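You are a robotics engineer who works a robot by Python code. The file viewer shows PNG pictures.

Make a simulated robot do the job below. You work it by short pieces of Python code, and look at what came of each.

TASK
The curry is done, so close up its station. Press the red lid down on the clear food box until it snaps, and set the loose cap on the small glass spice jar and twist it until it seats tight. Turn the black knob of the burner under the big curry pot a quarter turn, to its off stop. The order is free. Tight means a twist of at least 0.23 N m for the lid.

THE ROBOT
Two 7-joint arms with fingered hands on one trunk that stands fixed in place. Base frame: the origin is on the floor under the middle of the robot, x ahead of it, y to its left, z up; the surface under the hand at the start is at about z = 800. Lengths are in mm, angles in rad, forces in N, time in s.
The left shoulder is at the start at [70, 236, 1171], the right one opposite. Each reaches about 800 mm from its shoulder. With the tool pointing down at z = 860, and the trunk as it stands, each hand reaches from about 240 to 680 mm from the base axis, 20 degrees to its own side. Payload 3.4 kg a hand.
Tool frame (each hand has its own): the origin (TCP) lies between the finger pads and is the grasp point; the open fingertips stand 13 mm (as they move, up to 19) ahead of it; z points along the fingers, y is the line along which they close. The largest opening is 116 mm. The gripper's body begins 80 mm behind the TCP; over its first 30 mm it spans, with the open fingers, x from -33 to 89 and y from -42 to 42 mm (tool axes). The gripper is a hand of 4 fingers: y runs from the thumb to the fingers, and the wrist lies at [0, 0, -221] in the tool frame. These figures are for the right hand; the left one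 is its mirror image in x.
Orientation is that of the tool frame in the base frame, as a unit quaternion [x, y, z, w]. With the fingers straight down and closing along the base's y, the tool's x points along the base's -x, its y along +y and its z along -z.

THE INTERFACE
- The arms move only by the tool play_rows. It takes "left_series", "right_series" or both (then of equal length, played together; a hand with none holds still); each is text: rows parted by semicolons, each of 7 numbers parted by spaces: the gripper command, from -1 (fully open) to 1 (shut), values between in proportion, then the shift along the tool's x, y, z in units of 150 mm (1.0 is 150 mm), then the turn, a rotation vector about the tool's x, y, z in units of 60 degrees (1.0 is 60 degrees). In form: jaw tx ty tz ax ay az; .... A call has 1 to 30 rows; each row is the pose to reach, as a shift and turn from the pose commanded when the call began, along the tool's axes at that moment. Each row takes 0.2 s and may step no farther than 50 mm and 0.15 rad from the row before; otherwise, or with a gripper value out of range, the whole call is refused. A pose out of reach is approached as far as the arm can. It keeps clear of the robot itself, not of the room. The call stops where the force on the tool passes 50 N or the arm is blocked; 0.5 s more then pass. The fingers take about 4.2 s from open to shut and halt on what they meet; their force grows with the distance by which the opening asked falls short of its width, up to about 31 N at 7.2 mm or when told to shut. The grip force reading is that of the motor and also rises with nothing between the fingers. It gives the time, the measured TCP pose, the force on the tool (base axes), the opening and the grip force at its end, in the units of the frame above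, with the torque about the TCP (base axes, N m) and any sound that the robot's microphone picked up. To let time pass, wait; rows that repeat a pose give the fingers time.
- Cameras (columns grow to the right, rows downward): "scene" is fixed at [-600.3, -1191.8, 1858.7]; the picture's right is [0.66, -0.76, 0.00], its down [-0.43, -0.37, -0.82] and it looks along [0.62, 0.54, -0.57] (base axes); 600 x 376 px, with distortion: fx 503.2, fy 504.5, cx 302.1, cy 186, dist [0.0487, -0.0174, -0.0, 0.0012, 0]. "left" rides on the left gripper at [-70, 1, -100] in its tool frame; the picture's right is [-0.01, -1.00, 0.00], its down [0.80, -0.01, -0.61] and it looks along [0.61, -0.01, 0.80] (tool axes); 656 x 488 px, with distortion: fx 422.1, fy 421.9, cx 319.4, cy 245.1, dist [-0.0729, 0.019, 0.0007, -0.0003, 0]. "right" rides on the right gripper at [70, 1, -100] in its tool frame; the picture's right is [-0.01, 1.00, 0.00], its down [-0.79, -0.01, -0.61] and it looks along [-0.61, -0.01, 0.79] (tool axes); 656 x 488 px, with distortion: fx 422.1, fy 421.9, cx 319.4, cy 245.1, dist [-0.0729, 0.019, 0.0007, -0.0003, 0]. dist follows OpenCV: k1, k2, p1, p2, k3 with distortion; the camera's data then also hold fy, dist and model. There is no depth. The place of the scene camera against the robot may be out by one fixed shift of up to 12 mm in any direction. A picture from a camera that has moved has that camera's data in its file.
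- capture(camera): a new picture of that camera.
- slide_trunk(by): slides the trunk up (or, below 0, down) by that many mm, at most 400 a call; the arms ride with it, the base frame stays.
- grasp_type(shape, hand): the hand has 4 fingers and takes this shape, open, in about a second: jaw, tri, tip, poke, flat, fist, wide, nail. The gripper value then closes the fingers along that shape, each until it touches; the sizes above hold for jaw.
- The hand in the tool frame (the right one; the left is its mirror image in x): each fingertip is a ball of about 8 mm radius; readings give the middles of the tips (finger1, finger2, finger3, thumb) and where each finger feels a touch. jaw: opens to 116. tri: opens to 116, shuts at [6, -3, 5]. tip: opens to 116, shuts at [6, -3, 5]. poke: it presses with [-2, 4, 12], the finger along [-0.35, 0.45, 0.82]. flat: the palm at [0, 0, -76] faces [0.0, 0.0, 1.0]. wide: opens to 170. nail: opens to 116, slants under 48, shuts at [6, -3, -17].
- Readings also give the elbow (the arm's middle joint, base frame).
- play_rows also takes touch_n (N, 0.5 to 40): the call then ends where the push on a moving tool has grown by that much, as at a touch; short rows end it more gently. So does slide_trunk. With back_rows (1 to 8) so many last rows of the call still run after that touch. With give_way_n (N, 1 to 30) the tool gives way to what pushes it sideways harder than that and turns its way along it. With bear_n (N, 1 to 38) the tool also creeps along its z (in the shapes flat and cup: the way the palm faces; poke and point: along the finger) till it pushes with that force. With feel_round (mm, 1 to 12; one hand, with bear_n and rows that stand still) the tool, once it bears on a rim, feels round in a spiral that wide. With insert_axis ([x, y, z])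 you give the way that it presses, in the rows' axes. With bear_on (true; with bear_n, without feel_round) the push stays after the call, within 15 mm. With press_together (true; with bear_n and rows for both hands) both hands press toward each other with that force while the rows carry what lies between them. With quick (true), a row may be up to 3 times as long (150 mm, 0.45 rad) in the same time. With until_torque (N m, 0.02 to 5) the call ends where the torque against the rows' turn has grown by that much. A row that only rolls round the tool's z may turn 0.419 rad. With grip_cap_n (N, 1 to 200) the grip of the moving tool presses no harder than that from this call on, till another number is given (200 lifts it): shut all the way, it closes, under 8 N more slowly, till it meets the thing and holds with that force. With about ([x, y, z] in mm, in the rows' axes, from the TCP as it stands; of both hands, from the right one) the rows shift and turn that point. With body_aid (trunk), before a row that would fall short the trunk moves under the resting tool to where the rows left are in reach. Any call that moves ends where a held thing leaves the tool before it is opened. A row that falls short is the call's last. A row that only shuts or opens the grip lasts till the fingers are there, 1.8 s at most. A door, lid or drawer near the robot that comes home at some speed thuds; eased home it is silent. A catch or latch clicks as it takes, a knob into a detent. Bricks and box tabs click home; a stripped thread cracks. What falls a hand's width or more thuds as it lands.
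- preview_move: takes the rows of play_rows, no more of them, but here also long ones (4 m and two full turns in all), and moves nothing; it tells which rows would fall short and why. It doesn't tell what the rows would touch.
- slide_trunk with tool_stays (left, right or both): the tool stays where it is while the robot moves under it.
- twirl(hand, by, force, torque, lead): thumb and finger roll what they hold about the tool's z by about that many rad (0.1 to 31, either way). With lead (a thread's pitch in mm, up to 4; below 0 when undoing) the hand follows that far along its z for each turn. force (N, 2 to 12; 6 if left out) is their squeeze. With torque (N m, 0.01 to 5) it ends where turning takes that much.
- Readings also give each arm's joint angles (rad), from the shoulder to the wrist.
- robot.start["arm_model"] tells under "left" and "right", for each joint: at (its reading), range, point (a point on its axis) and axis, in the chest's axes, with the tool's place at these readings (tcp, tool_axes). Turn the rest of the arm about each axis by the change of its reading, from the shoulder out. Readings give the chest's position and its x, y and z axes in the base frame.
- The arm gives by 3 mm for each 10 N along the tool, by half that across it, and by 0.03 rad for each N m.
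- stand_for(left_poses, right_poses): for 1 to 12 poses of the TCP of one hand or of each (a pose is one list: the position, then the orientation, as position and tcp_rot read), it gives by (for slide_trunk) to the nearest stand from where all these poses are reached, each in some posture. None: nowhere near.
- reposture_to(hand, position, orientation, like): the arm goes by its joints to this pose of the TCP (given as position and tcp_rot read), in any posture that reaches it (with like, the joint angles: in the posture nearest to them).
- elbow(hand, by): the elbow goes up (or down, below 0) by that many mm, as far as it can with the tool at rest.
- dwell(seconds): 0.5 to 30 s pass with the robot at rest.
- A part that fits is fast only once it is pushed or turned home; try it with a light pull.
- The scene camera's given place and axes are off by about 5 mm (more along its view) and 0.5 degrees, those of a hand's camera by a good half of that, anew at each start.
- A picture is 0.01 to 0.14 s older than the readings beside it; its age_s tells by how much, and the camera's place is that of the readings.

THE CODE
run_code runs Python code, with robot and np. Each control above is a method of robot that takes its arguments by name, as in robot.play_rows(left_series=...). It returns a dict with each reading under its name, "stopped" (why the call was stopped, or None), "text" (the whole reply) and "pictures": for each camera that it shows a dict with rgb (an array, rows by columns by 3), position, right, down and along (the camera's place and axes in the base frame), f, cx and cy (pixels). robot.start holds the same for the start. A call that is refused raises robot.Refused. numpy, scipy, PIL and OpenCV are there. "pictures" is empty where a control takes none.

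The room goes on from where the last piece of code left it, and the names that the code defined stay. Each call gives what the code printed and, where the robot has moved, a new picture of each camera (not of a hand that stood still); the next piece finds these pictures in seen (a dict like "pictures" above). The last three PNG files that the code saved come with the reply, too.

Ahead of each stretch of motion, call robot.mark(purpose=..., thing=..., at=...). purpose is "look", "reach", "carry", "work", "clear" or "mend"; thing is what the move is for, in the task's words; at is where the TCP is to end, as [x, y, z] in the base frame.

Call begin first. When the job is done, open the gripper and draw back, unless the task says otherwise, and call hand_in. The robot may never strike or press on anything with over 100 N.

Request:
begin()

```text
The code runs in /workdir/runs/start0.
time_s: 0.0
left_position: [535.7, -53.9, 1137.3]
left_tcp_rot: [0.0, 1.0, 0.001, -0.001]
left_wrist_force: [0.6, 0.7, -0.2]
left_ft_torque: [0.03, -0.01, 0.0]
left_opening: 115.9
left_finger_force: 0.0
left_shape: jaw
left_fingertips: [[-19.0, 65.8, 5.3], [18.7, 66.3, 4.6], [18.9, -66.2, 5.1], [-19.2, -66.3, 5.2]]
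left_joint angles: [1.902, -0.321, -1.347, 0.396, -1.55, 1.902, -0.815]
left_elbow: [306.8, 124.9, 1258.7]
right_position: [337.1, -460.2, 1037.6]
right_tcp_rot: [-0.001, 1.0, 0.0, -0.001]
right_wrist_force: [-0.3, 1.1, -0.2]
right_ft_torque: [-0.03, -0.02, -0.02]
right_opening: 116.2
right_finger_force: 0.0
right_shape: jaw
right_fingertips: [[18.8, 65.5, 5.9], [-19.2, 65.8, 5.2], [-19.1, -66.4, 4.9], [18.9, -66.0, 4.5]]
right_joint angles: [0.241, 2.396, -0.489, 2.016, -0.857, 1.162, 1.55]
right_elbow: [48.2, -431.4, 1361.5]
trunk travel left (down, up): [-678.0, 262.0]
chest position: [1.8, -1.7, 1171.2]
chest axes: [[1.0, 0.0004, -0.0023], [-0.0004, 1.0, 0.0019], [0.0023, -0.0019, 1.0]]
at 0 s; pictures: scene, right, left
```

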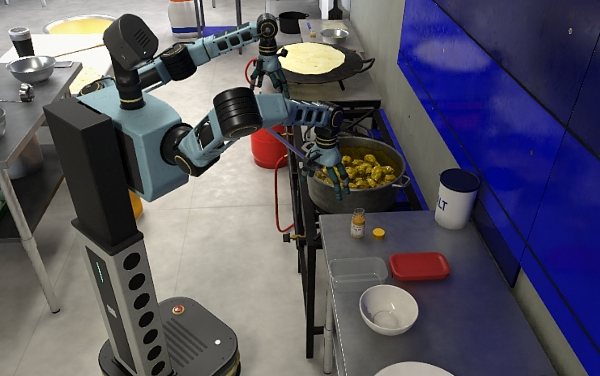

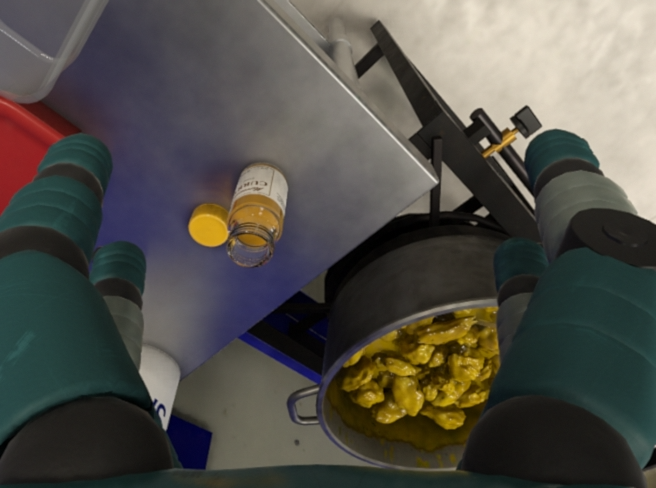

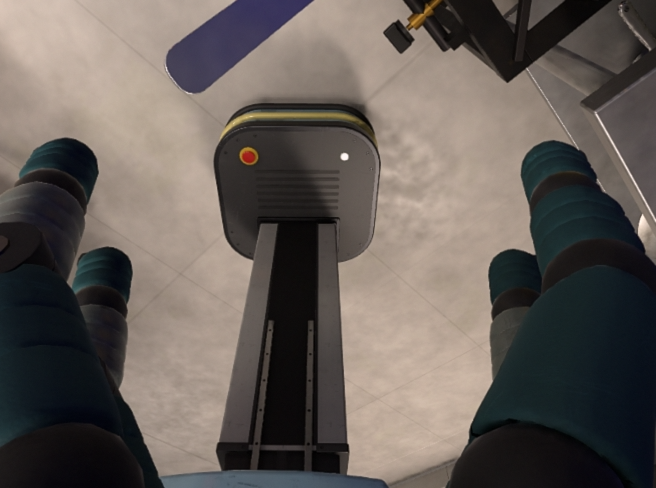

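```python
import cv2, json
from PIL import Image
s=robot.start
print(s.keys())
for k,v in s.items():
    if k not in('pictures','text'): print(k,v)
for c,p in s['pictures'].items():
    print(c,{k:(v if k!='rgb' else v.shape) for k,v in p.items()})
def save(img,name,scale=2,box=None):
    if box: img=img[box[1]:box[3],box[0]:box[2]]
    im=cv2.resize(np.ascontiguousarray(img),None,fx=scale,fy=scale,interpolation=cv2.INTER_CUBIC)
    Image.fromarray(im).save(name)
P0=s['pictures']
save(P0['scene']['rgb'],'a.png',2.5)
save(P0['scene']['rgb'],'b.png',5,(260,170,500,350))
save(P0['right']['rgb'],'c.png',2)
```

```text
dict_keys(['stopped', 'text', 'time_s', 'left_position', 'left_tcp_rot', 'left_wrist_force', 'left_ft_torque', 'left_opening', 'left_finger_force', 'left_shape', 'left_fingertips', 'left_joint angles', 'left_elbow', 'right_position', 'right_tcp_rot', 'right_wrist_force', 'right_ft_torque', 'right_opening', 'right_finger_force', 'right_shape', 'right_fingertips', 'right_joint angles', 'right_elbow', 'trunk travel left (down, up)', 'chest position', 'chest axes', 'pictures', 'arm_model'])
stopped None
time_s 0.0
left_position [535.7, -53.9, 1137.3]
left_tcp_rot [0.0, 1.0, 0.001, -0.001]
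left_wrist_force [0.6, 0.7, -0.2]
left_ft_torque [0.03, -0.01, 0.0]
left_opening 115.9
left_finger_force 0.0
left_shape jaw
left_fingertips [[-19.0, 65.8, 5.3], [18.7, 66.3, 4.6], [18.9, -66.2, 5.1], [-19.2, -66.3, 5.2]]
left_joint angles [1.902, -0.321, -1.347, 0.396, -1.55, 1.902, -0.815]
left_elbow [306.8, 124.9, 1258.7]
right_position [337.1, -460.2, 1037.6]
right_tcp_rot [-0.001, 1.0, 0.0, -0.001]
right_wrist_force [-0.3, 1.1, -0.2]
right_ft_torque [-0.03, -0.02, -0.02]
right_opening 116.2
right_finger_force 0.0
right_shape jaw
right_fingertips [[18.8, 65.5, 5.9], [-19.2, 65.8, 5.2], [-19.1, -66.4, 4.9], [18.9, -66.0, 4.5]]
right_joint angles [0.241, 2.396, -0.489, 2.016, -0.857, 1.162, 1.55]
right_elbow [48.2, -431.4, 1361.5]
trunk travel left (down, up) [-678.0, 262.0]
chest position [1.8, -1.7, 1171.2]
chest axes [[1.0, 0.0004, -0.0023], [-0.0004, 1.0, 0.0019], [0.0023, -0.0019, 1.0]]
arm_model {'left': {'at': [1.90276, -0.32044, -1.34827, 0.39602, -1.55073, 1.90276, -0.81507], 'range': [[-1.15192, 2.96706], [-0.40143, 2.56563], [-2.56563, 2.56563], [0.03491, 2.51327], [-2.86234, 2.86234], [-2.00713, 2.00713], [-3.00197, 3.00197]], 'point': [[67.3, 171.4, -0.1], [67.3, 238.3, -0.2], [140.9, 212.5, 25.4], [302.1, 125.8, 88.3], [388.4, 84.0, 120.9], [530.2, -49.6, 189.0], [530.4, -49.8, 134.0]], 'axis': [[0.0, -1.0, 0.0019], [-0.3281, 0.0018, 0.9446], [-0.8965, 0.3144, -0.312], [0.2543, -0.2113, -0.9437], [-0.6872, 0.6471, -0.3301], [0.6855, 0.7281, 0.0004], [-0.0035, 0.0028, 1.0]], 'slides': [False, False, False, False, False, False, False], 'tcp': [531.0, -50.2, -32.4], 'tool_axes': [[-1.0, -0.0005, -0.0035], [-0.0004, 1.0, -0.0028], [0.0035, -0.0028, -1.0]]}, 'right': {'at': [0.24016, 2.39581, -0.48799, 2.01586, -0.85748, 1.16187, 1.55038], 'range': [[-1.15192,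 2.96706], [-0.40143, 2.56563], [-2.56563, 2.56563], [0.03491, 2.51327], [-2.86234, 2.86234], [-2.00713, 2.00713], [-3.00197, 3.00197]], 'point': [[67.3, -167.0, 0.6], [67.3, -233.9, 0.7], [52.8, -289.4, 59.3], [45.8, -428.9, 193.3], [142.0, -452.6, 172.3], [331.6, -456.6, 91.0], [331.8, -456.8, 36.0]], 'axis': [[0.0, -1.0, 0.0019], [-0.9707, -0.0005, -0.2401], [-0.1764, -0.6771, 0.7144], [0.3112, 0.6502, 0.6931], [0.9188, -0.0195, -0.3943], [0.02, 0.9998, -0.0027], [0.0036, -0.0028, -1.0]], 'slides': [False, False, False, False, False, False, False], 'tcp': [332.4, -457.2, -130.4], 'tool_axes': [[-1.0, -0.0004, -0.0036], [-0.0004, 1.0, -0.0028], [0.0036, -0.0028, -1.0]]}}
scene {'position': array([ -600.3, -1191.8,  1858.7]), 'right': array([ 0.6553, -0.7553,  0.    ]), 'down': array([-0.431 , -0.374 , -0.8212]), 'along': array([ 0.6203,  0.5381, -0.5707]), 'f': 503.2, 'cx': 302.1, 'cy': 186.0, 'fy': 504.5, 'dist': array([ 0.0487, -0.0174, -0.    ,  0.0012,  0.    ]), 'model': 'radial', 'age_s': 0.138, 'rgb': (376, 600, 3)}
right {'position': array([ 266.6, -460.4, 1136.4]), 'right': array([8.6e-03, 1.0e+00, 7.0e-04]), 'down': array([ 0.7957, -0.0072,  0.6056]), 'along': array([ 0.6056, -0.0047, -0.7958]), 'f': 422.1, 'cx': 319.4, 'cy': 245.1, 'fy': 421.9, 'dist': array([-0.0729,  0.019 ,  0.0007, -0.0003,  0.    ]), 'model': 'radial', 'age_s': 0.121, 'rgb': (488, 656, 3)}
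left {'position': array([ 605.9,  -53.2, 1236.4]), 'right': array([ 0.0102, -1.    , -0.0018]), 'down': array([-0.7943, -0.0092,  0.6075]), 'along': array([-0.6075, -0.0048, -0.7943]), 'f': 422.1, 'cx': 319.4, 'cy': 245.1, 'fy': 421.9, 'dist': array([-0.0729,  0.019 ,  0.0007, -0.0003,  0.    ]), 'model': 'radial', 'age_s': 0.119, 'rgb': (488, 656, 3)}
at 0 s; pictures: a.png, b.png, c.png
```

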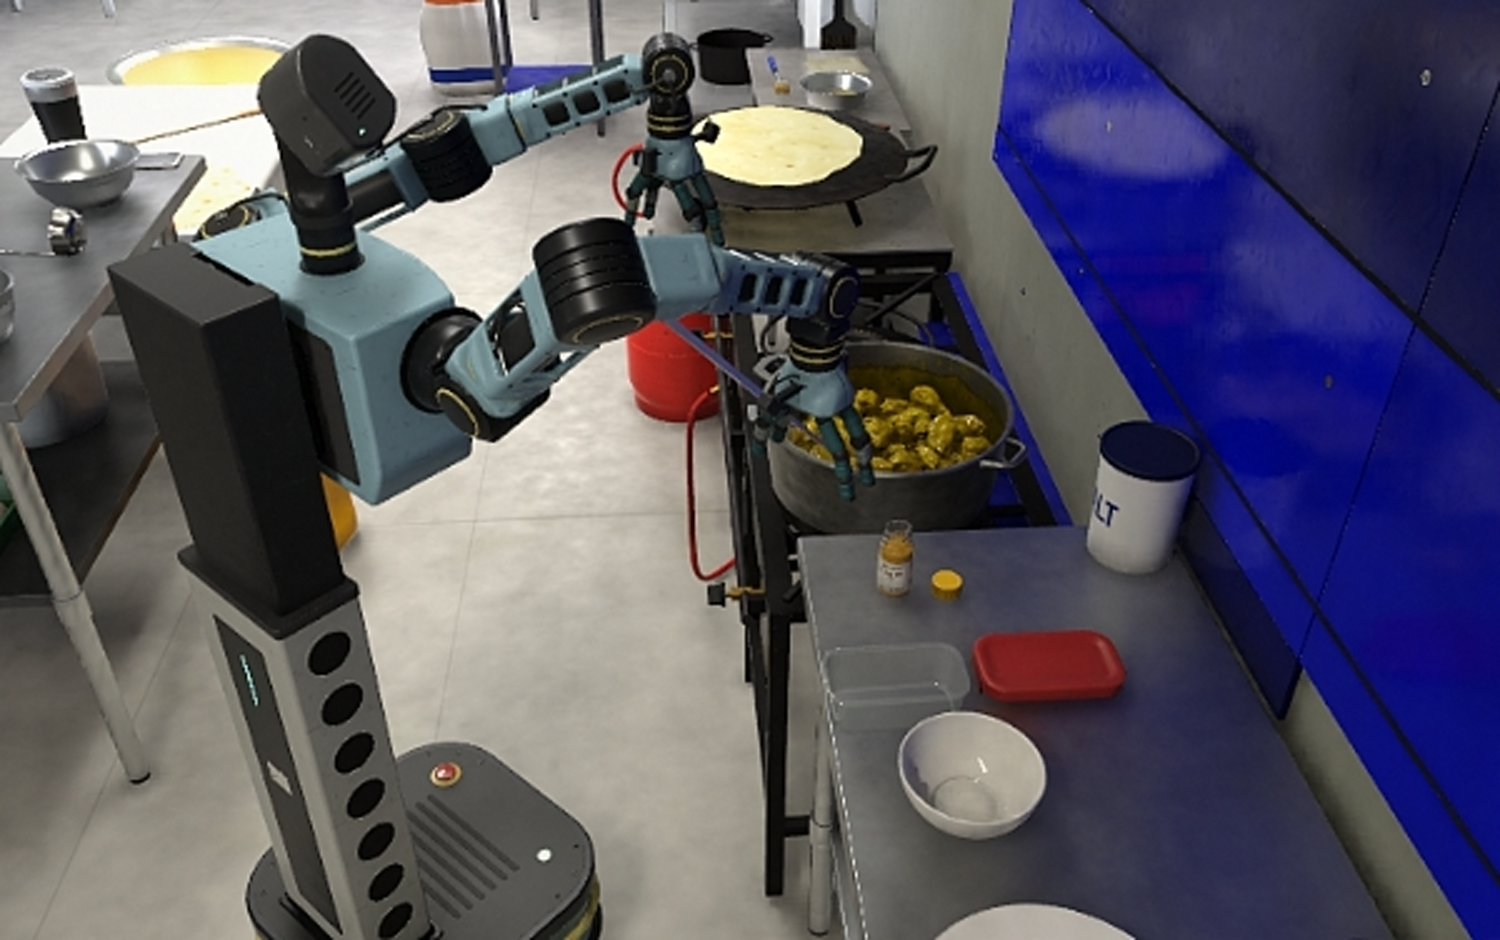

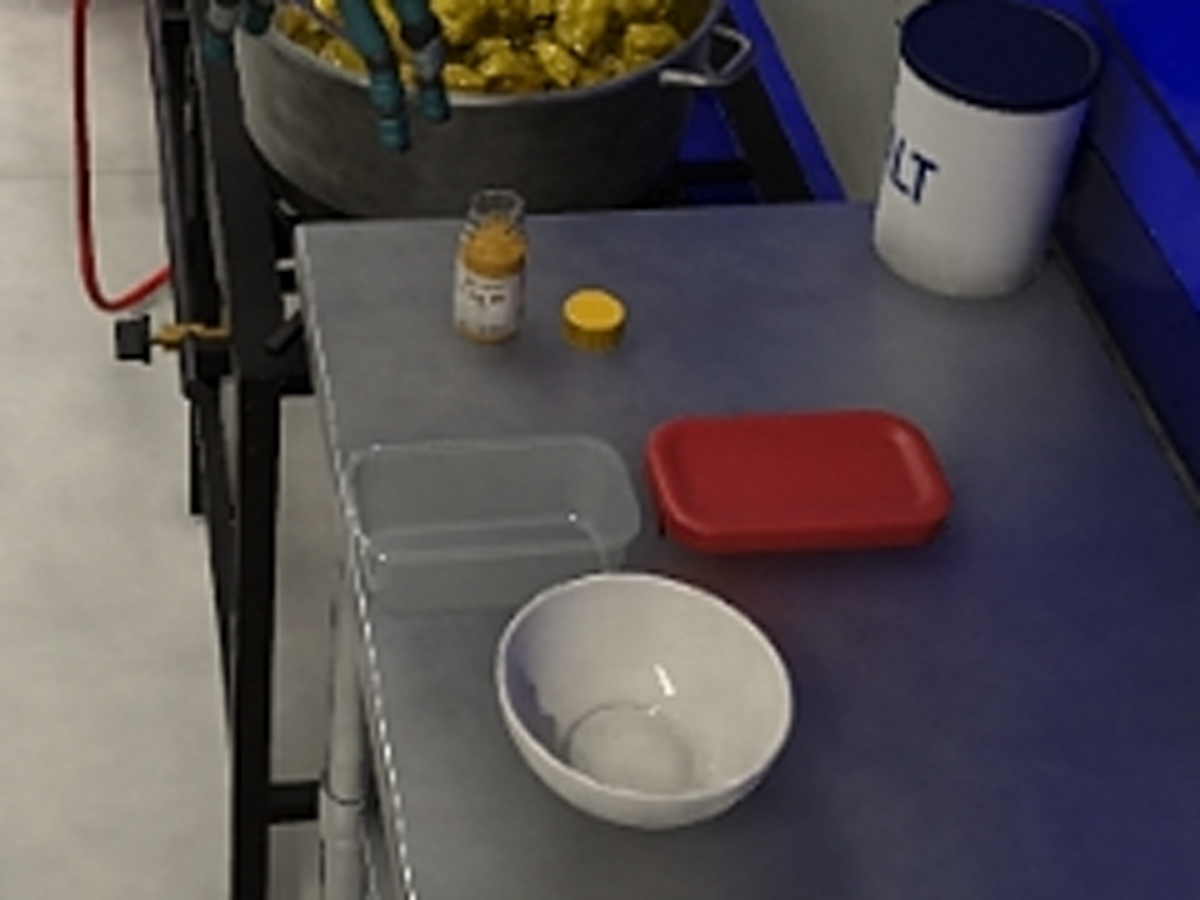

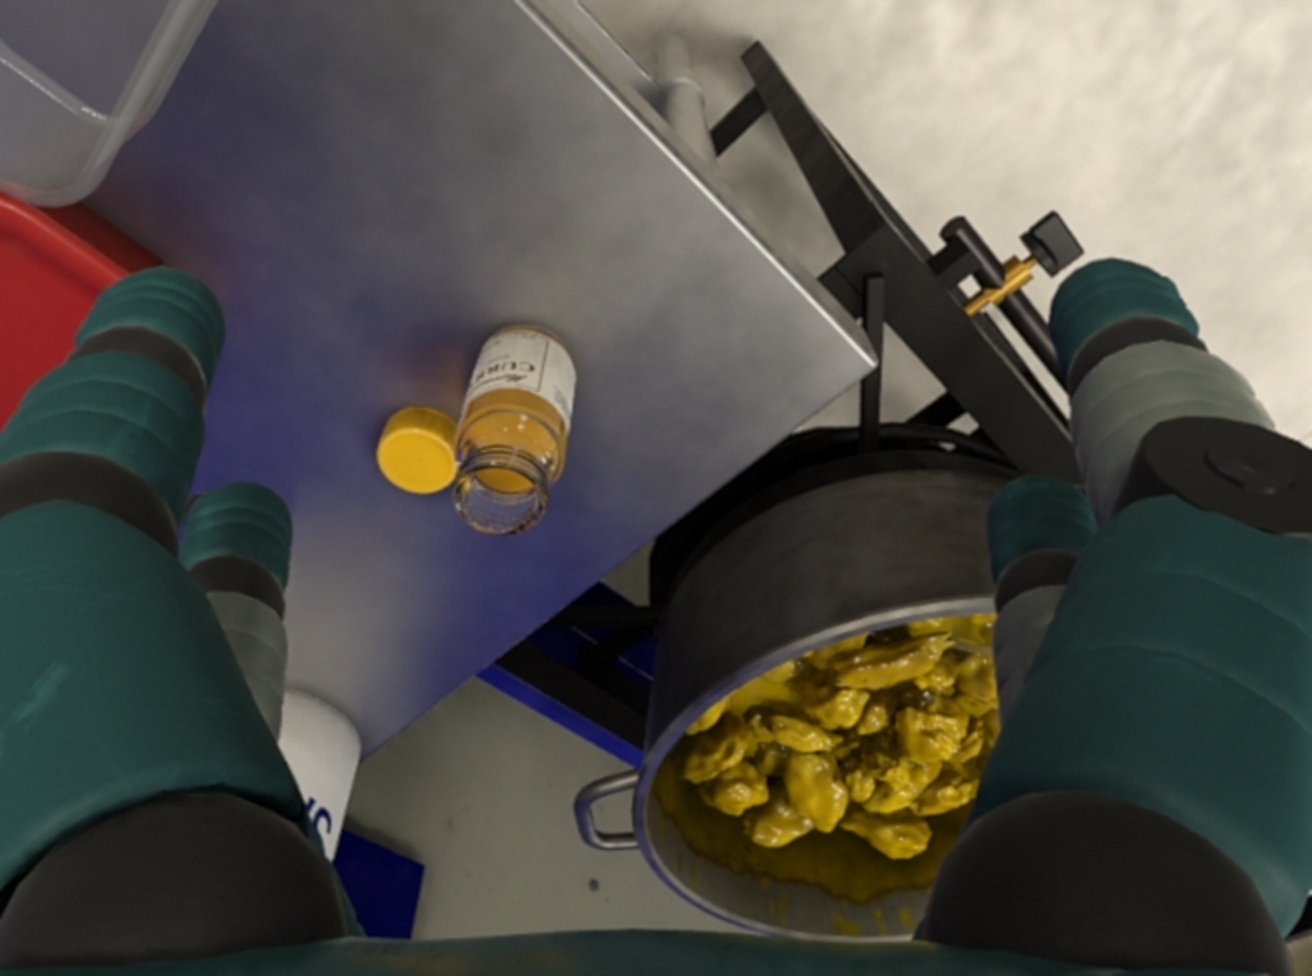

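```python
from scipy.spatial.transform import Rotation as Rot
def Kof(p): return np.array([[p['f'],0,p['cx']],[0,p.get('fy',p['f']),p['cy']],[0,0,1.]])
def Rof(p): return np.array([p['right'],p['down'],p['along']]).T
def ray(p,u,v):
    n=cv2.undistortPoints(np.array([[[u,v]]],float),Kof(p),np.array(p['dist'],float))[0,0]
    d=Rof(p)@np.array([n[0],n[1],1]); return np.array(p['position'],float),d/np.linalg.norm(d)
def onz(p,u,v,z):
    o,d=ray(p,u,v); return o+d*(z-o[2])/d[2]
def proj(p,X):
    X=np.atleast_2d(np.array(X,float)); c=(X-p['position'])@np.linalg.inv(Rof(p)).T
    uv,_=cv2.projectPoints(c,np.zeros(3),np.zeros(3),Kof(p),np.array(p['dist'],float)); return uv[:,0]
def tri(*obs):
    A=np.zeros((3,3));b=np.zeros(3);rs=[]
    for p,u,v in obs:
        o,d=ray(p,u,v);M=np.eye(3)-np.outer(d,d);A+=M;b+=M@o;rs.append((o,M))
    X=np.linalg.solve(A,b); return X.round(1),[round(float(np.linalg.norm(M@(X-o))),1) for o,M in rs]
def zoom(p,name,box,scale,pts=None,lines=None,grid=10,gamma=None):
    img=p['rgb'][box[1]:box[3],box[0]:box[2]]
    if gamma: img=(255*(img/255.)**gamma).astype(np.uint8)
    im=cv2.resize(np.ascontiguousarray(img),None,fx=scale,fy=scale,interpolation=cv2.INTER_CUBIC)
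    f=lambda uv:(int(round((uv[0]-box[0]+.5)*scale-.5)),int(round((uv[1]-box[1]+.5)*scale-.5)))
    if grid:
        for u in range(-(-box[0]//grid)*grid,box[2],grid):
            x=f((u,0))[0]; cv2.line(im,(x,0),(x,8),(0,255,0),1); cv2.putText(im,str(u),(x-12,20),0,.4,(0,255,0),1)
        for v in range(-(-box[1]//grid)*grid,box[3],grid):
            y=f((0,v))[1]; cv2.line(im,(0,y),(8,y),(0,255,0),1); cv2.putText(im,str(v),(10,y+4),0,.4,(0,255,0),1)
        for u in range(-(-box[0]//grid)*grid,box[2],grid):
            for v in range(-(-box[1]//grid)*grid,box[3],grid): cv2.circle(im,f((u,v)),1,(0,255,0),-1)
    if pts is not None:
        for uv in proj(p,pts): cv2.circle(im,f(uv),2,(255,0,255),-1)
    for L in (lines or []):
        uv=proj(p,L)
        for a,b in zip(uv[:-1],uv[1:]): cv2.line(im,f(a),f(b),(0,255,255),1,cv2.LINE_AA)
    Image.fromarray(im).save(name)
np.set_printoptions(suppress=True,precision=3,linewidth=150)
zoom(P0['scene'],'a.png',(275,195,400,255),10)
zoom(P0['right'],'b.png',(170,145,310,285),7)
zoom(P0['scene'],'c.png',(320,240,460,305),9)
```

```text
at 0 s; pictures: a.png, b.png, c.png
```

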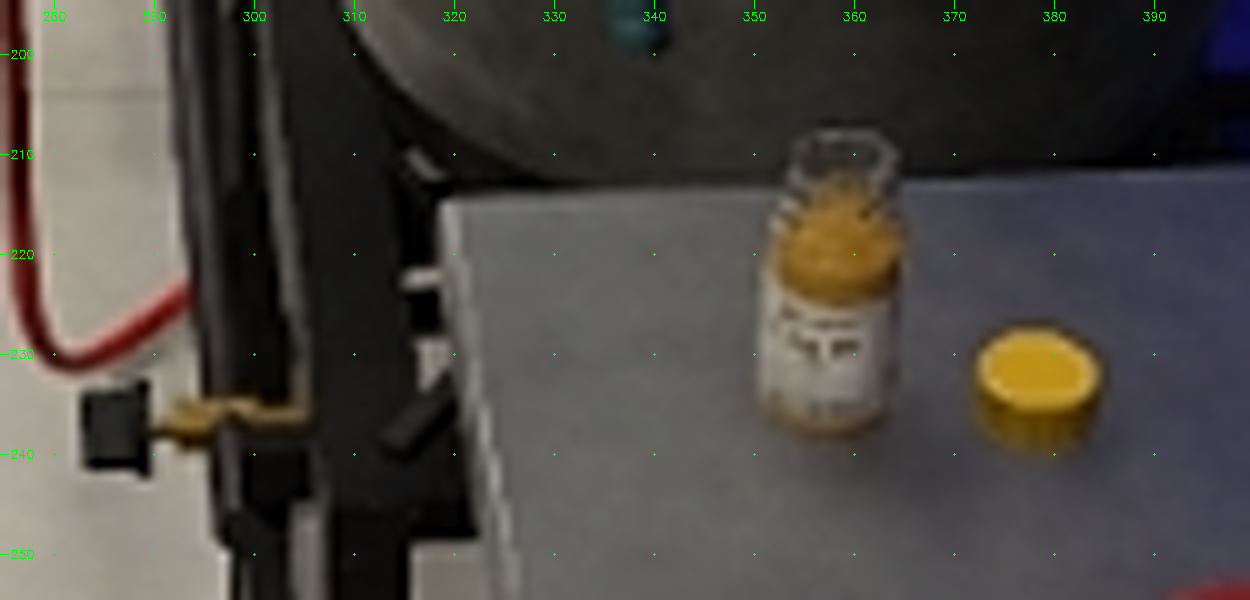

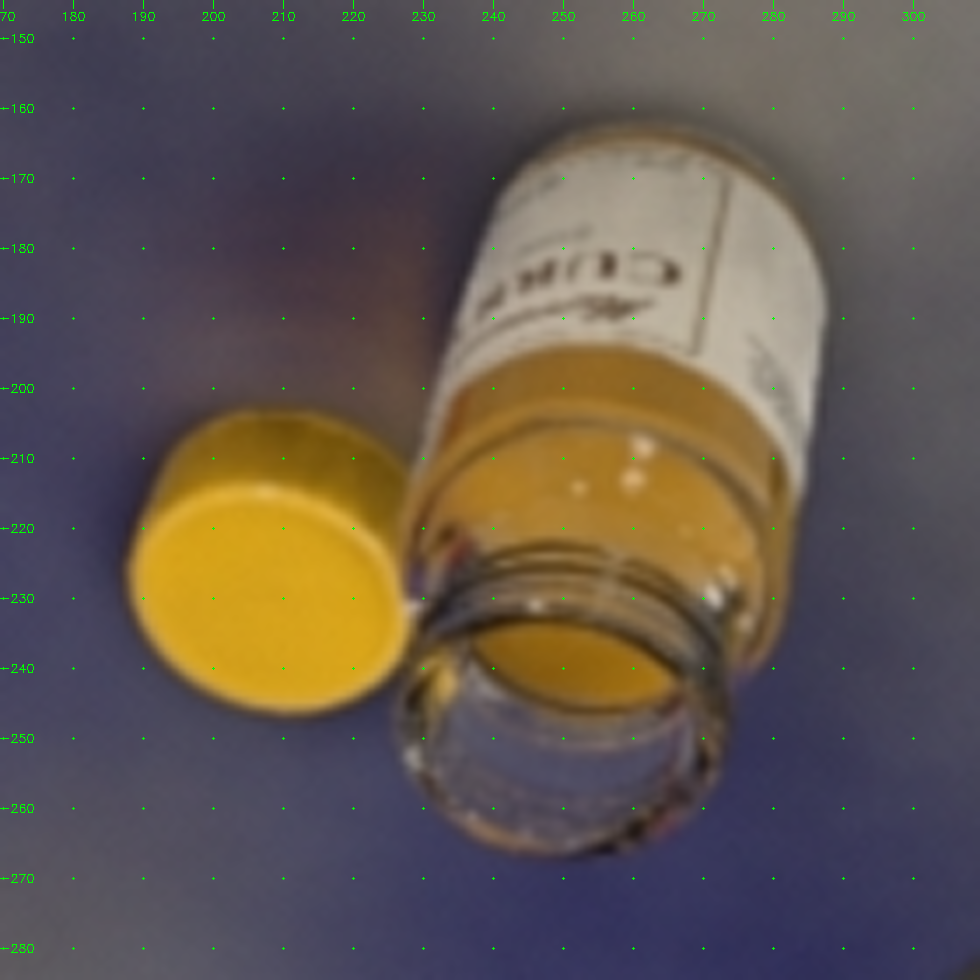

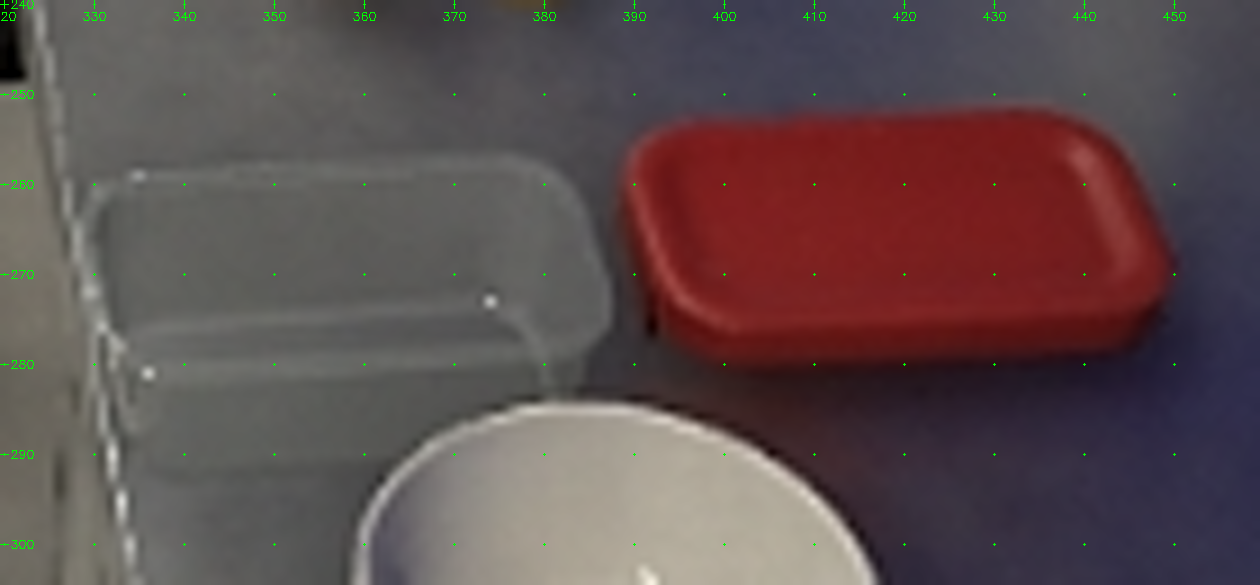

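```python
zoom(P0['right'],'a.png',(450,90,560,200),8,gamma=.6)
zoom(P0['left'],'b.png',(370,0,480,80),10,gamma=.6)
zoom(P0['scene'],'c.png',(240,90,340,260),6,gamma=.6)
```

```text
at 0 s; pictures: a.png, b.png, c.png
```

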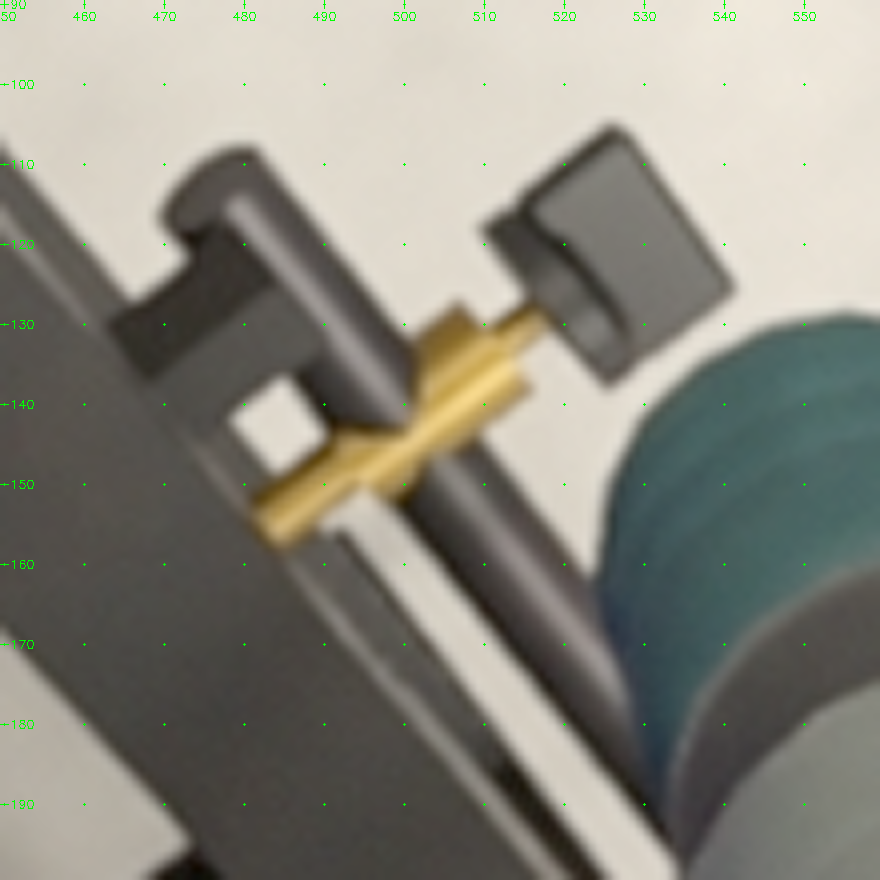

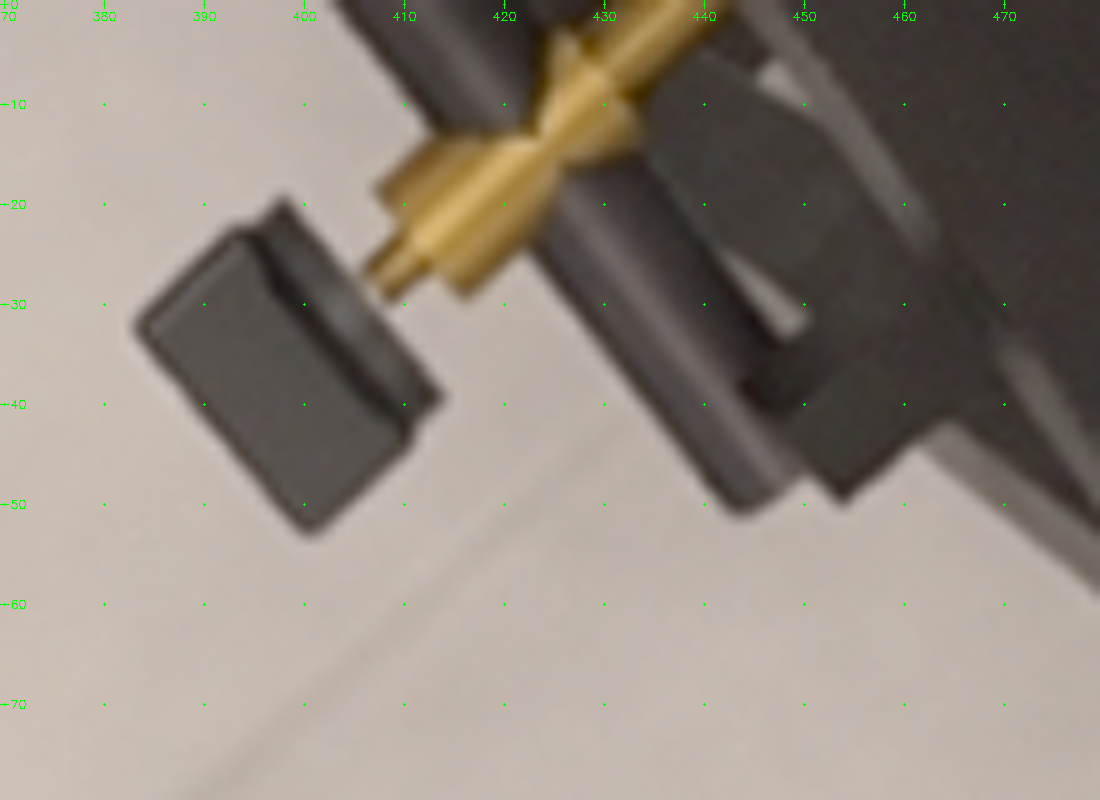

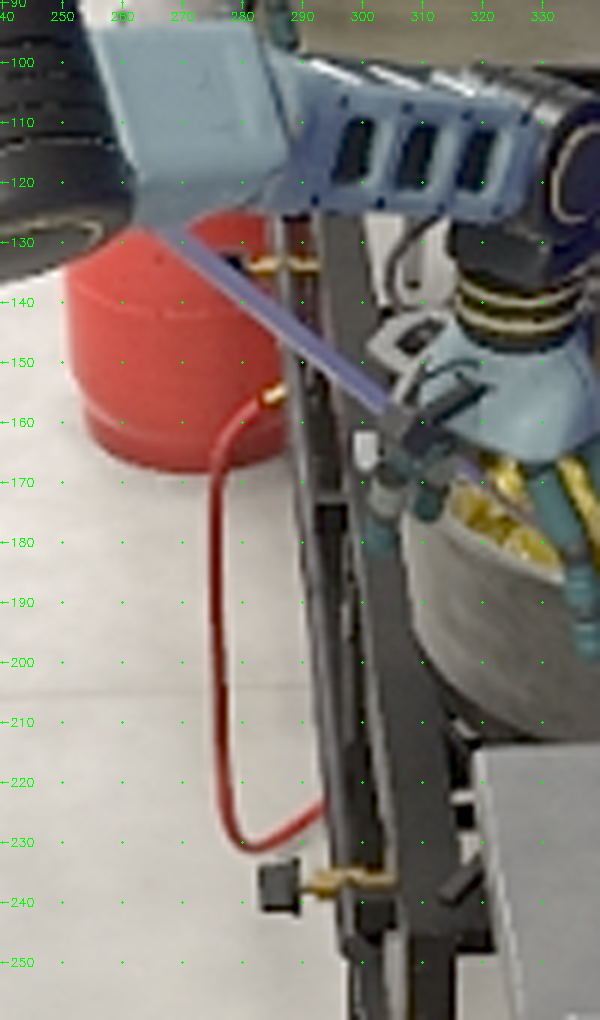

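```python
S,Rr,L=P0['scene'],P0['right'],P0['left']
print('stem/disc',tri((Rr,517,128.3),(L,406.7,28.5)),tri((Rr,517,128.3),(L,406.7,28.5),(S,289.8,237.5)))
print('wing corner near table',tri((Rr,526.5,105.5),(L,400.5,53.5)))
print('wing corner far',tri((Rr,541.3,125.5),(L,383.3,32.3)))
print('disc ends',tri((Rr,509.3,118),(L,414,39.5)),tri((Rr,525.5,138),(L,398,19.3)))
print('valve front',tri((Rr,511.5,132.7),(L,411.7,24)))
print('valve pipe cross',tri((Rr,501,144.5),(L,424.5,14.5)))
print('table corner',tri((Rr,437,182),(S,319,214.5)))
print('cap top',tri((Rr,208.3,230),(S,378.3,231.6)))
print('jar mouth',tri((Rr,249.7,248.5),(S,358.8,210.7)))
print('jar bottom', onz(Rr,262,185,800), onz(S,357,234,800))
for uv in [(319,214.5),(434,210.5),(342,350)]: print('table',onz(S,*uv,800))
for uv in [(437,182),(260,0),(182,378)]: print('tableR',onz(Rr,*uv,800))
for uv in [(388,253.5),(442,251),(451.5,274),(394.5,276.5)]: print('lid',onz(S,*uv,815))
for uv in [(328,259.3),(381,256.5),(388.5,278),(333,281.5)]: print('box',onz(S,*uv,855))
print('bowl',onz(S,389,307,860))
print('ladle tip', ray(L,175,80))
```

```text
stem/disc (array([ 492.9, -180.3,  567.2]), [0.0, 0.0]) (array([ 493.4, -180.1,  575.9]), [5.0, 1.7, 4.1])
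wing corner near table (array([ 458.7, -175.6,  568.4]), [0.8, 0.8])
wing corner far (array([ 487.5, -146.6,  568.9]), [0.3, 0.3])
disc ends (array([ 478.2, -193.9,  565. ]), [0.7, 0.7]) (array([ 505.7, -165.7,  571.1]), [0.2, 0.2])
valve front (array([ 499.3, -186.8,  567.7]), [0.1, 0.1])
valve pipe cross (array([ 513.7, -201.7,  576.3]), [0.2, 0.2])
table corner (array([ 443.5, -360.6,  815.8]), [0.6, 0.6])
cap top (array([ 490.1, -564.8,  822.3]), [2.4, 2.4])
jar mouth (array([ 449.9, -511.6,  902.5]), [2.3, 2.3])
jar bottom [ 453.673 -513.788  800.   ] [ 461.663 -505.923  800.   ]
table [ 459.91  -348.339  800.   ]
table [ 736.011 -631.814  800.   ]
table [  73.917 -738.933  800.   ]
tableR [ 451.711 -355.278  800.   ]
tableR [ 304.334 -502.468  800.   ]
tableR [ 744.862 -648.526  800.   ]
lid [ 434.25  -640.035  815.   ]
lid [ 551.905 -757.47   815.   ]
lid [ 481.151 -825.154  815.   ]
lid [ 364.297 -707.248  815.   ]
box [ 260.181 -544.322  855.   ]
box [ 370.451 -652.913  855.   ]
box [ 311.537 -716.495  855.   ]
box [ 200.364 -609.359  855.   ]
bowl [ 220.232 -776.279  860.   ]
ladle tip (array([ 605.9,  -53.2, 1236.4]), array([-0.26 ,  0.307, -0.916]))
at 0 s; pictures: none, as the robot has not moved
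```

```python
def plane(p,a,b):
    o,d1=ray(p,*a);_,d2=ray(p,*b);n=np.cross(d1,d2);return o,n/np.linalg.norm(n)
o,n=plane(S,(267.5,128),(304,156.5))
for uv in [(172,84),(225,41),(275,0)]:
    oo,d=ray(L,*uv); print('ladle',oo+d*((o-oo)@n)/(d@n))
E=np.array([1,1,0])/2**.5; N=np.array([1,-1,0])/2**.5; Z=np.array([0,0,1.])
def frame(z,y):
    z=np.array(z,float);z/=np.linalg.norm(z);y=np.array(y,float);y-=z*(y@z);y/=np.linalg.norm(y)
    return Rot.from_matrix(np.array([np.cross(y,z),y,z]).T)
def pose(p,R): return [float(x) for x in list(p)+list(R.as_quat())]
Rk=frame(N,-Z); K=np.array([478,-166,566.])
rz=lambda a:Rot.from_rotvec([0,0,a])
def show(r):
    print(r['text'] if isinstance(r,dict) else r)
show(robot.stand_for(left_poses=[pose(K-70*N,Rk),pose(K,Rk),pose(K,Rk*rz(1.65))]))
lid=np.array([458,-732,815.])
for off,t in [(0,0),(0,10),(0,15),(0,20),(30,0),(30,5),(30,10),(40,0),(40,4),(40,8)]:
    a=np.radians(t);R=frame(-Z*np.cos(a)+N*np.sin(a),E)
    print(off,t,end=' ');show(robot.stand_for(right_poses=[pose(lid-off*N,R)]))
show(robot.stand_for(right_poses=[pose([490,-565,815],frame(-Z,E)),pose([452,-513,900],frame(-Z,E))]))
for J in ([452,-513,840],[440,-440,840],[450,-400,840]):
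    d=np.array(J)-[310,109,900];show(robot.stand_for(left_poses=[pose(J,frame(d,np.cross(Z,d)))]));show(robot.stand_for(left_poses=[pose(J,frame(d,-np.cross(Z,d)))]))
```

```text
ladle [ 539.046   25.39  1008.139]
ladle [555.6    -0.446 983.234]
ladle [573.242 -26.99  956.975]
by: -300.0
0 0 by: None
0 10 by: None
0 15 by: None
0 20 by: None
30 0 by: None
30 5 by: None
30 10 by: None
40 0 by: None
40 4 by: None
40 8 by: None
by: -100.0
by: None
by: None
by: None
by: None
by: -300.0
by: -300.0
at 0 s; pictures: scene
```

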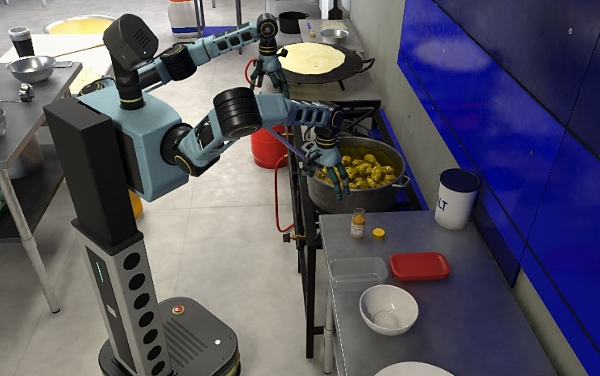

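```python
from scipy.optimize import least_squares
AM=robot.start['arm_model']
CH0=np.array(s['chest position']);CA=np.array(s['chest axes']).T
def fk(h,q,cz=CH0[2],allp=False):
    m=AM[h];Rm=np.eye(3);t=np.zeros(3);pts=[]
    for i in range(7):
        p=np.array(m['point'][i]);a=np.array(m['axis'][i]);a/=np.linalg.norm(a)
        pts.append(Rm@p+t)
        Ri=Rot.from_rotvec(a*(q[i]-m['at'][i])).as_matrix()
        t=t+Rm@(p-Ri@p);Rm=Rm@Ri
    c=np.array([CH0[0],CH0[1],cz])
    P=CA@(Rm@np.array(m['tcp'])+t)+c;Rt=CA@Rm@np.array(m['tool_axes']).T
    if allp: return [CA@p+c for p in pts]+[P]
    return P,Rot.from_matrix(Rt)
def ik(h,p,R,cz,q0,w=.5):
    rg=np.array(AM[h]['range']);q0=np.clip(q0,rg[:,0]+.021,rg[:,1]-.021)
    def f(q):
        P,Rt=fk(h,q,cz);return np.r_[P-p,200*(Rt*R.inv()).as_rotvec(),w*(q-q0)]
    r=least_squares(f,q0,bounds=(rg[:,0]+.02,rg[:,1]-.02));return r.x,round(float(np.linalg.norm(r.fun[:6])),1)
qR=np.array(s['right_joint angles']);qL=np.array(s['left_joint angles'])
print(fk('right',qR)[0],fk('left',qL)[0])
for e in [.035,.1,.2,.3,.4,.5,.7,1]:
    q=qR.copy();q[3]=e;pp=fk('right',q,allp=True);print(e,np.linalg.norm(pp[5]-pp[1]))
for off,t in [(0,0),(0,15),(0,20),(0,30),(30,10),(30,15),(30,20),(40,8),(40,12),(40,16),(70,0),(80,0)]:
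    a=np.radians(t);R=frame(-Z*np.cos(a)+N*np.sin(a),E)
    print(off,t,ik('right',lid-off*N,R,1031,qR),robot.stand_for(right_poses=[pose(lid-off*N,R)])['text'])
for cz in (1020,980,940,900,870):
    q=qL
    for p,R in [(K-70*N,Rk),(K,Rk),(K,Rk*rz(1.65))]:
        q,e=ik('left',p,R,cz,q);print(cz,q,e)
```

```text
[ 333.879 -458.583 1039.182] [ 532.461  -52.309 1137.222]
0.035 577.8089078791087
0.1 579.0396992458474
0.2 579.7419961256627
0.3 578.999097527317
0.4 576.8128743859298
0.5 573.18883454615
0.7 561.6674374538248
1 533.9464875237079
0 0 (array([-1.132,  2.187,  0.001,  0.482, -0.368,  1.227,  1.528]), 38.2) by: None
0 15 (array([-1.132,  2.173,  0.002,  0.503, -0.356,  1.08 ,  1.518]), 0.5) by: None
0 20 (array([-0.876,  2.125, -0.085,  0.78 , -0.551,  0.885,  1.627]), 0.0) by: None
0 30 (array([-0.559,  2.079, -0.275,  1.105, -0.849,  0.593,  1.856]), 0.0) by: -100.0
30 10 (array([-0.943,  2.149, -0.067,  0.686, -0.475,  1.108,  1.582]), 0.0) by: None
30 15 (array([-0.723,  2.11 , -0.157,  0.906, -0.638,  0.947,  1.685]), 0.0) by: -100.0
30 20 (array([-0.548,  2.082, -0.251,  1.069, -0.785,  0.812,  1.79 ]), 0.0) by: -100.0
40 8 (array([-0.907,  2.145, -0.084,  0.718, -0.493,  1.134,  1.593]), 0.0) by: None
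40 12 (array([-0.73 ,  2.114, -0.155,  0.893, -0.62 ,  1.007,  1.674]), 0.0) by: -100.0
40 16 (array([-0.581,  2.09 , -0.229,  1.031, -0.739,  0.899,  1.755]), 0.0) by: -100.0
70 0 (array([-0.913,  2.152, -0.092,  0.707, -0.473,  1.279,  1.585]), 0.0) by: None
80 0 (array([-0.787,  2.134, -0.141,  0.829, -0.547,  1.24 ,  1.633]), 0.0) by: None
1020 [ 0.405  0.147 -1.543  0.994 -1.975 -0.753 -0.503] 0.0
1020 [ 0.518 -0.2   -1.61   0.463 -2.036 -0.796 -0.239] 0.0
1020 [ 0.485 -0.201 -1.486  0.46  -2.184 -0.771 -1.866] 0.0
980 [ 0.354  0.251 -1.418  1.254 -1.929 -0.617 -0.674] 0.0
980 [ 0.486  0.005 -1.452  0.909 -1.961 -0.619 -0.521] 0.0
980 [ 0.347 -0.032 -1.175  0.908 -2.362 -0.511 -2.034] 0.0
940 [ 0.267  0.306 -1.27   1.459 -1.872 -0.472 -0.85 ] 0.0
940 [ 0.417  0.09  -1.299  1.163 -1.898 -0.467 -0.735] 0.0
940 [ 0.21  -0.008 -0.964  1.162 -2.551 -0.301 -2.049] 0.0
900 [ 0.11   0.29  -1.054  1.633 -1.823 -0.276 -1.062] 0.0
900 [ 0.288  0.097 -1.091  1.356 -1.845 -0.282 -0.975] 0.0
900 [ 0.119 -0.019 -0.848  1.356 -2.668 -0.132 -2.043] 0.0
870 [-0.11   0.146 -0.786  1.747 -1.922 -0.011 -1.196] 0.0
870 [-0.042 -0.167 -0.632  1.478 -1.554  0.15  -1.749] 0.0
870 [ 0.079 -0.03  -0.805  1.478 -2.273 -0.025 -2.482] 0.0
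at 0 s; pictures: scene
```

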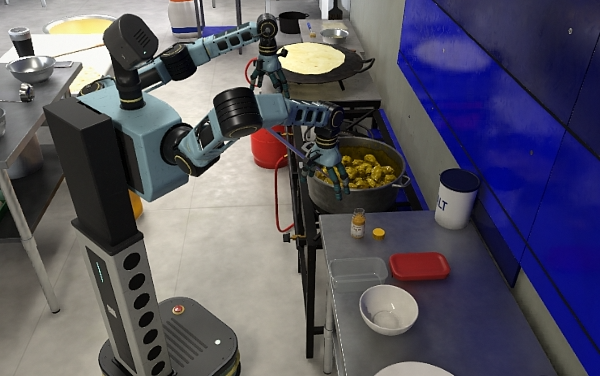

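```python
from scipy.interpolate import PchipInterpolator, CubicSpline
from scipy.spatial.transform import Slerp, RotationSpline
last=robot.start
def cur(h): return np.array(last[h+'_position'],float),Rot.from_quat(last[h+'_tcp_rot'])
def jaw(o,m=116.): return float(np.clip(1-2*o/m,-1,1))
def path(p0,R0,wps,step=42,astep=.13,ease=True):
    ps=[np.array(p0,float)]+[np.array(w[0],float) for w in wps];Rs=[R0]+[w[1] for w in wps]
    d=[max(np.linalg.norm(b-a)/step,(Rb*Ra.inv()).magnitude()/astep,1e-3) for a,b,Ra,Rb in zip(ps,ps[1:],Rs,Rs[1:])]
    t=np.r_[0,np.cumsum(d)];fp=PchipInterpolator(t,np.array(ps));fr=Slerp(t,Rot.concatenate(Rs))
    n=max(1,int(np.ceil(t[-1])))
    while True:
        w=np.ones(n)
        if ease and n>=3: w[0]=w[-1]=.45
        if ease and n>=6: w[1]=w[-2]=.8
        u=np.minimum(np.cumsum(w)/w.sum()*t[-1],t[-1]);out=[(fp(x),fr(x)) for x in u]
        al=[(ps[0],R0)]+out
        if all(np.linalg.norm(b[0]-a[0])<=min(49,step*1.15) and (b[1]*a[1].inv()).magnitude()<=min(.148,astep*1.12) for a,b in zip(al,al[1:])): return out
        n+=1
def rows(p0,R0,poses,g):
    gs=g if hasattr(g,'__len__') else [g]*len(poses)
    return '; '.join(' '.join('%.5f'%x for x in [gg,*(R0.inv().apply(p-p0)/150),*((R0.inv()*R).as_rotvec()/(np.pi/3))]) for (p,R),gg in zip(poses,gs))
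def rep(r,h):
    global last; last=r
    t=r['text'].split('\n');o='left' if h=='right' else 'right'
    print('\n'.join(l for l in t if not l.startswith((o+'_','chest axes','trunk travel')) or h=='both'))
    return r
def go(h,wps,g,step=42,astep=.13,ease=True,preview=False,base=None,**kw):
    p0,R0=base or cur(h);ps=path(p0,R0,wps,step,astep,ease);txt=rows(p0,R0,ps,g)
    if preview: print(len(ps),'rows:',robot.preview_move(**{h+'_series':txt})['text']);return ps
    return rep(robot.play_rows(**{h+'_series':txt},**kw),h)
def handpts(h,p,R):
    sg=1 if h=='right' else -1
    pts=[[x,y,z] for x in(-33,33) for y in(-74,0,74) for z in(15,-40,-80)]+[[sg*x,y,z] for x in(-40,30,100) for y in(-45,45) for z in(-80,-130)]+[[x,y,-221] for x in(-45,45) for y in(-45,45)]
    return p+R.apply(pts)
p0,R0=cur('left');sl=Slerp([0,1],Rot.concatenate([R0,Rk]))
wk=[([440,-80,1095],sl(.2)),([400,-90,950],sl(.58)),(K-70*N+200*Z,Rk)]
ps=go('left',wk,jaw(50),preview=True)
lad=np.array([[530,38,1020]])+np.linspace(0,1,40)[:,None]*np.array([[130,-200,-195]])
q=qL
for p,R in ps:
    q,e=ik('left',p,R,1171,q);hp=handpts('left',p,R)
    print(p.round(),round(np.min(np.linalg.norm(hp[:,None]-lad[None],axis=2))),q.round(2),e)
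```

```text
14 rows: every row is in reach
left fingertips at the last pose, as now bent (base frame): [[445.0, -106.0, 699.0], [418.0, -133.0, 699.0], [418.0, -133.0, 831.0], [444.0, -106.0, 831.0]]
[ 514.  -60. 1131.] 98 [ 1.84 -0.14 -1.31  0.79 -1.52  1.86 -0.57] 0.0
[ 477.  -70. 1119.] 86 [ 1.76  0.03 -1.27  1.2  -1.51  1.77 -0.3 ] 0.0
[ 445.  -79. 1100.] 89 [ 1.67  0.16 -1.25  1.53 -1.56  1.64 -0.08] 0.0
[ 429.  -82. 1077.] 93 [ 1.58  0.26 -1.25  1.75 -1.66  1.5   0.07] 0.0
[ 417.  -84. 1049.] 102 [ 1.48  0.36 -1.28  1.94 -1.81  1.36  0.21] 0.0
[ 408.  -86. 1017.] 79 [ 1.36  0.45 -1.32  2.1  -2.02  1.23  0.33] 0.0
[402. -88. 983.] 75 [ 1.22  0.52 -1.38  2.19 -2.29  1.1   0.45] 0.0
[400. -90. 950.] 94 [ 1.05  0.57 -1.43  2.23 -2.59  0.98  0.55] 0.0
[401. -93. 917.] 91 [ 0.38  0.45 -1.03  2.19 -2.84  0.94  0.16] 0.1
[403. -98. 883.] 104 [-0.11  0.17 -0.71  2.09 -2.84  0.74 -0.38] 0.0
[ 408. -103.  848.] 128 [-0.15  0.2  -0.73  1.93 -2.79  0.41 -0.41] 0.0
[ 415. -109.  812.] 153 [-0.09  0.21 -0.81  1.7  -2.75  0.07 -0.38] 0.0
[ 423. -114.  783.] 157 [-0.02  0.18 -0.89  1.47 -2.74 -0.21 -0.32] 0.0
[ 429. -117.  766.] 160 [ 0.03  0.14 -0.92  1.3  -2.74 -0.37 -0.27] 0.0
at 0 s; pictures: scene
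```

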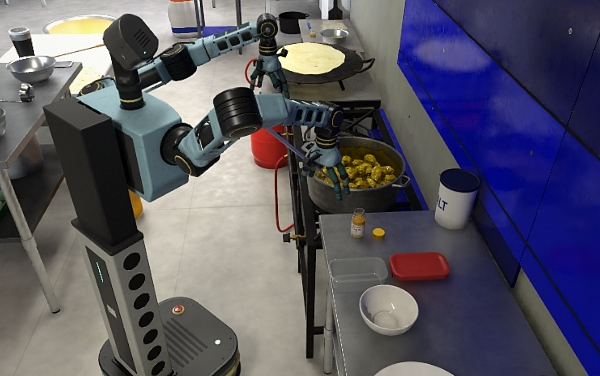

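```python
def chk(wk):
    ps=path(p0,R0,wk)
    ex=[(K+200*Z,Rk),(K+200*Z,Rk*rz(.85)),(K+200*Z,Rk*rz(1.7))]
    print(robot.preview_move(left_series=rows(p0,R0,ps+ex,0))['text'])
    q=qL
    for p,R in ps+ex:
        q,e=ik('left',p,R,1171,q);hp=handpts('left',p,R)
        print(p.round(),round(np.min(np.linalg.norm(hp[:,None]-lad[None],axis=2))),q.round(2),e,fk('left',q,allp=True)[3].round())
wk=[([440,-110,1095],Rot.from_rotvec([-.1,0,0])*sl(.2)),([405,-135,950],Rot.from_rotvec([-.12,0,-.1])*sl(.58)),(K-70*N+200*Z,Rk)]
chk(wk)
```

```text
every row is in reach
left fingertips at the last pose, as now bent (base frame): [[525.0, -125.0, 792.0], [529.0, -121.0, 754.0], [436.0, -214.0, 737.0], [433.0, -217.0, 775.0]]
[ 518.  -64. 1134.] 101 [ 1.85 -0.18 -1.31  0.7  -1.52  1.86 -0.62] 0.0 [ 320.  159. 1252.]
[ 488.  -82. 1125.] 94 [ 1.78 -0.04 -1.27  1.07 -1.51  1.77 -0.37] 0.0 [ 334.  200. 1236.]
[ 457. -100. 1110.] 99 [ 1.69  0.08 -1.24  1.38 -1.54  1.63 -0.15] 0.0 [ 341.  230. 1214.]
[ 438. -111. 1092.] 110 [ 1.61  0.17 -1.23  1.6  -1.62  1.49 -0.  ] 0.0 [ 343.  255. 1191.]
[ 426. -119. 1068.] 120 [ 1.51  0.25 -1.25  1.78 -1.74  1.34  0.12] 0.0 [ 341.  278. 1163.]
[ 417. -127. 1037.] 94 [ 1.39  0.33 -1.29  1.94 -1.93  1.19  0.23] 0.0 [ 334.  299. 1130.]
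[ 409. -132. 1002.] 80 [ 1.24  0.4  -1.34  2.04 -2.17  1.03  0.33] 0.0 [ 320.  317. 1092.]
[ 405. -135.  966.] 83 [ 1.06  0.45 -1.38  2.09 -2.44  0.87  0.4 ] 0.0 [ 297.  331. 1050.]
[ 405. -135.  931.] 100 [ 0.85  0.48 -1.38  2.08 -2.75  0.73  0.48] 0.0 [ 264.  339. 1006.]
[ 407. -133.  895.] 103 [ 0.23  0.32 -0.98  2.01 -2.84  0.65 -0.01] 0.0 [146. 301. 915.]
[ 411. -130.  857.] 119 [ 0.02  0.23 -0.86  1.87 -2.84  0.38 -0.22] 0.0 [ 92. 279. 901.]
[ 417. -125.  817.] 150 [-0.03  0.2  -0.86  1.67 -2.84  0.06 -0.24] 0.0 [ 80. 270. 899.]
[ 424. -120.  785.] 157 [-0.01  0.16 -0.88  1.45 -2.84 -0.2  -0.22] 0.0 [ 84. 258. 897.]
[ 429. -117.  766.] 160 [ 0.01  0.12 -0.89  1.3  -2.84 -0.36 -0.2 ] 0.0 [ 90. 247. 897.]
[ 478. -166.  766.] 127 [ 0.21 -0.08 -0.91  0.97 -2.84 -0.4  -0.17] 0.0 [143. 191. 910.]
[ 478. -166.  766.] 147 [ 0.21 -0.09 -0.9   0.97 -2.84 -0.4  -1.01] 0.0 [143. 191. 910.]
[ 478. -166.  766.] 112 [ 0.21 -0.09 -0.9   0.97 -2.84 -0.4  -1.86] 0.0 [143. 191. 910.]
at 0 s; pictures: scene
```

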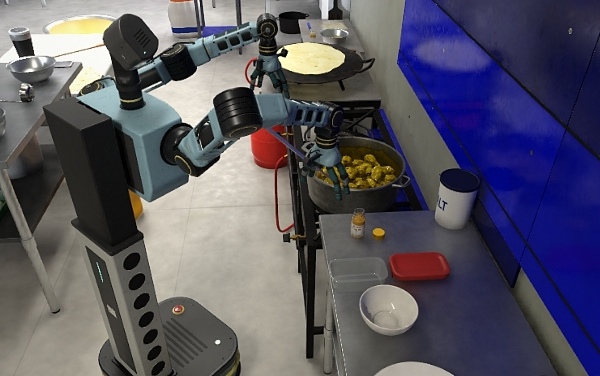

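```python
robot.mark(purpose='reach',thing='black knob of the burner under the curry pot',at=[float(x) for x in K])
r=go('left',wk,jaw(50))
print(r['right_position'])
```

```text
time_s: 4.4
left_position: [428.7, -115.7, 762.3]
left_tcp_rot: [-0.27, 0.654, -0.652, 0.271]
left_wrist_force: [-0.1, 0.3, -0.4]
left_ft_torque: [-0.01, -0.02, -0.01]
left_opening: 49.3
left_finger_force: 0.1
left_shape: jaw
left_fingertips: [[-18.7, 32.5, 6.0], [18.4, 33.1, 4.4], [18.7, -32.8, 4.3], [-18.8, -32.9, 5.0]]
left_joint angles: [0.084, 0.185, -1.018, 1.312, -2.517, -0.401, -0.417]
left_elbow: [108.8, 264.3, 901.0]
left joints allow a turn about the tool's z of: [2.793, -3.665]
chest position: [2.8, -1.5, 1170.8]
[336.9, -460.3, 1037.9]
at 4 s; pictures: scene, left
```

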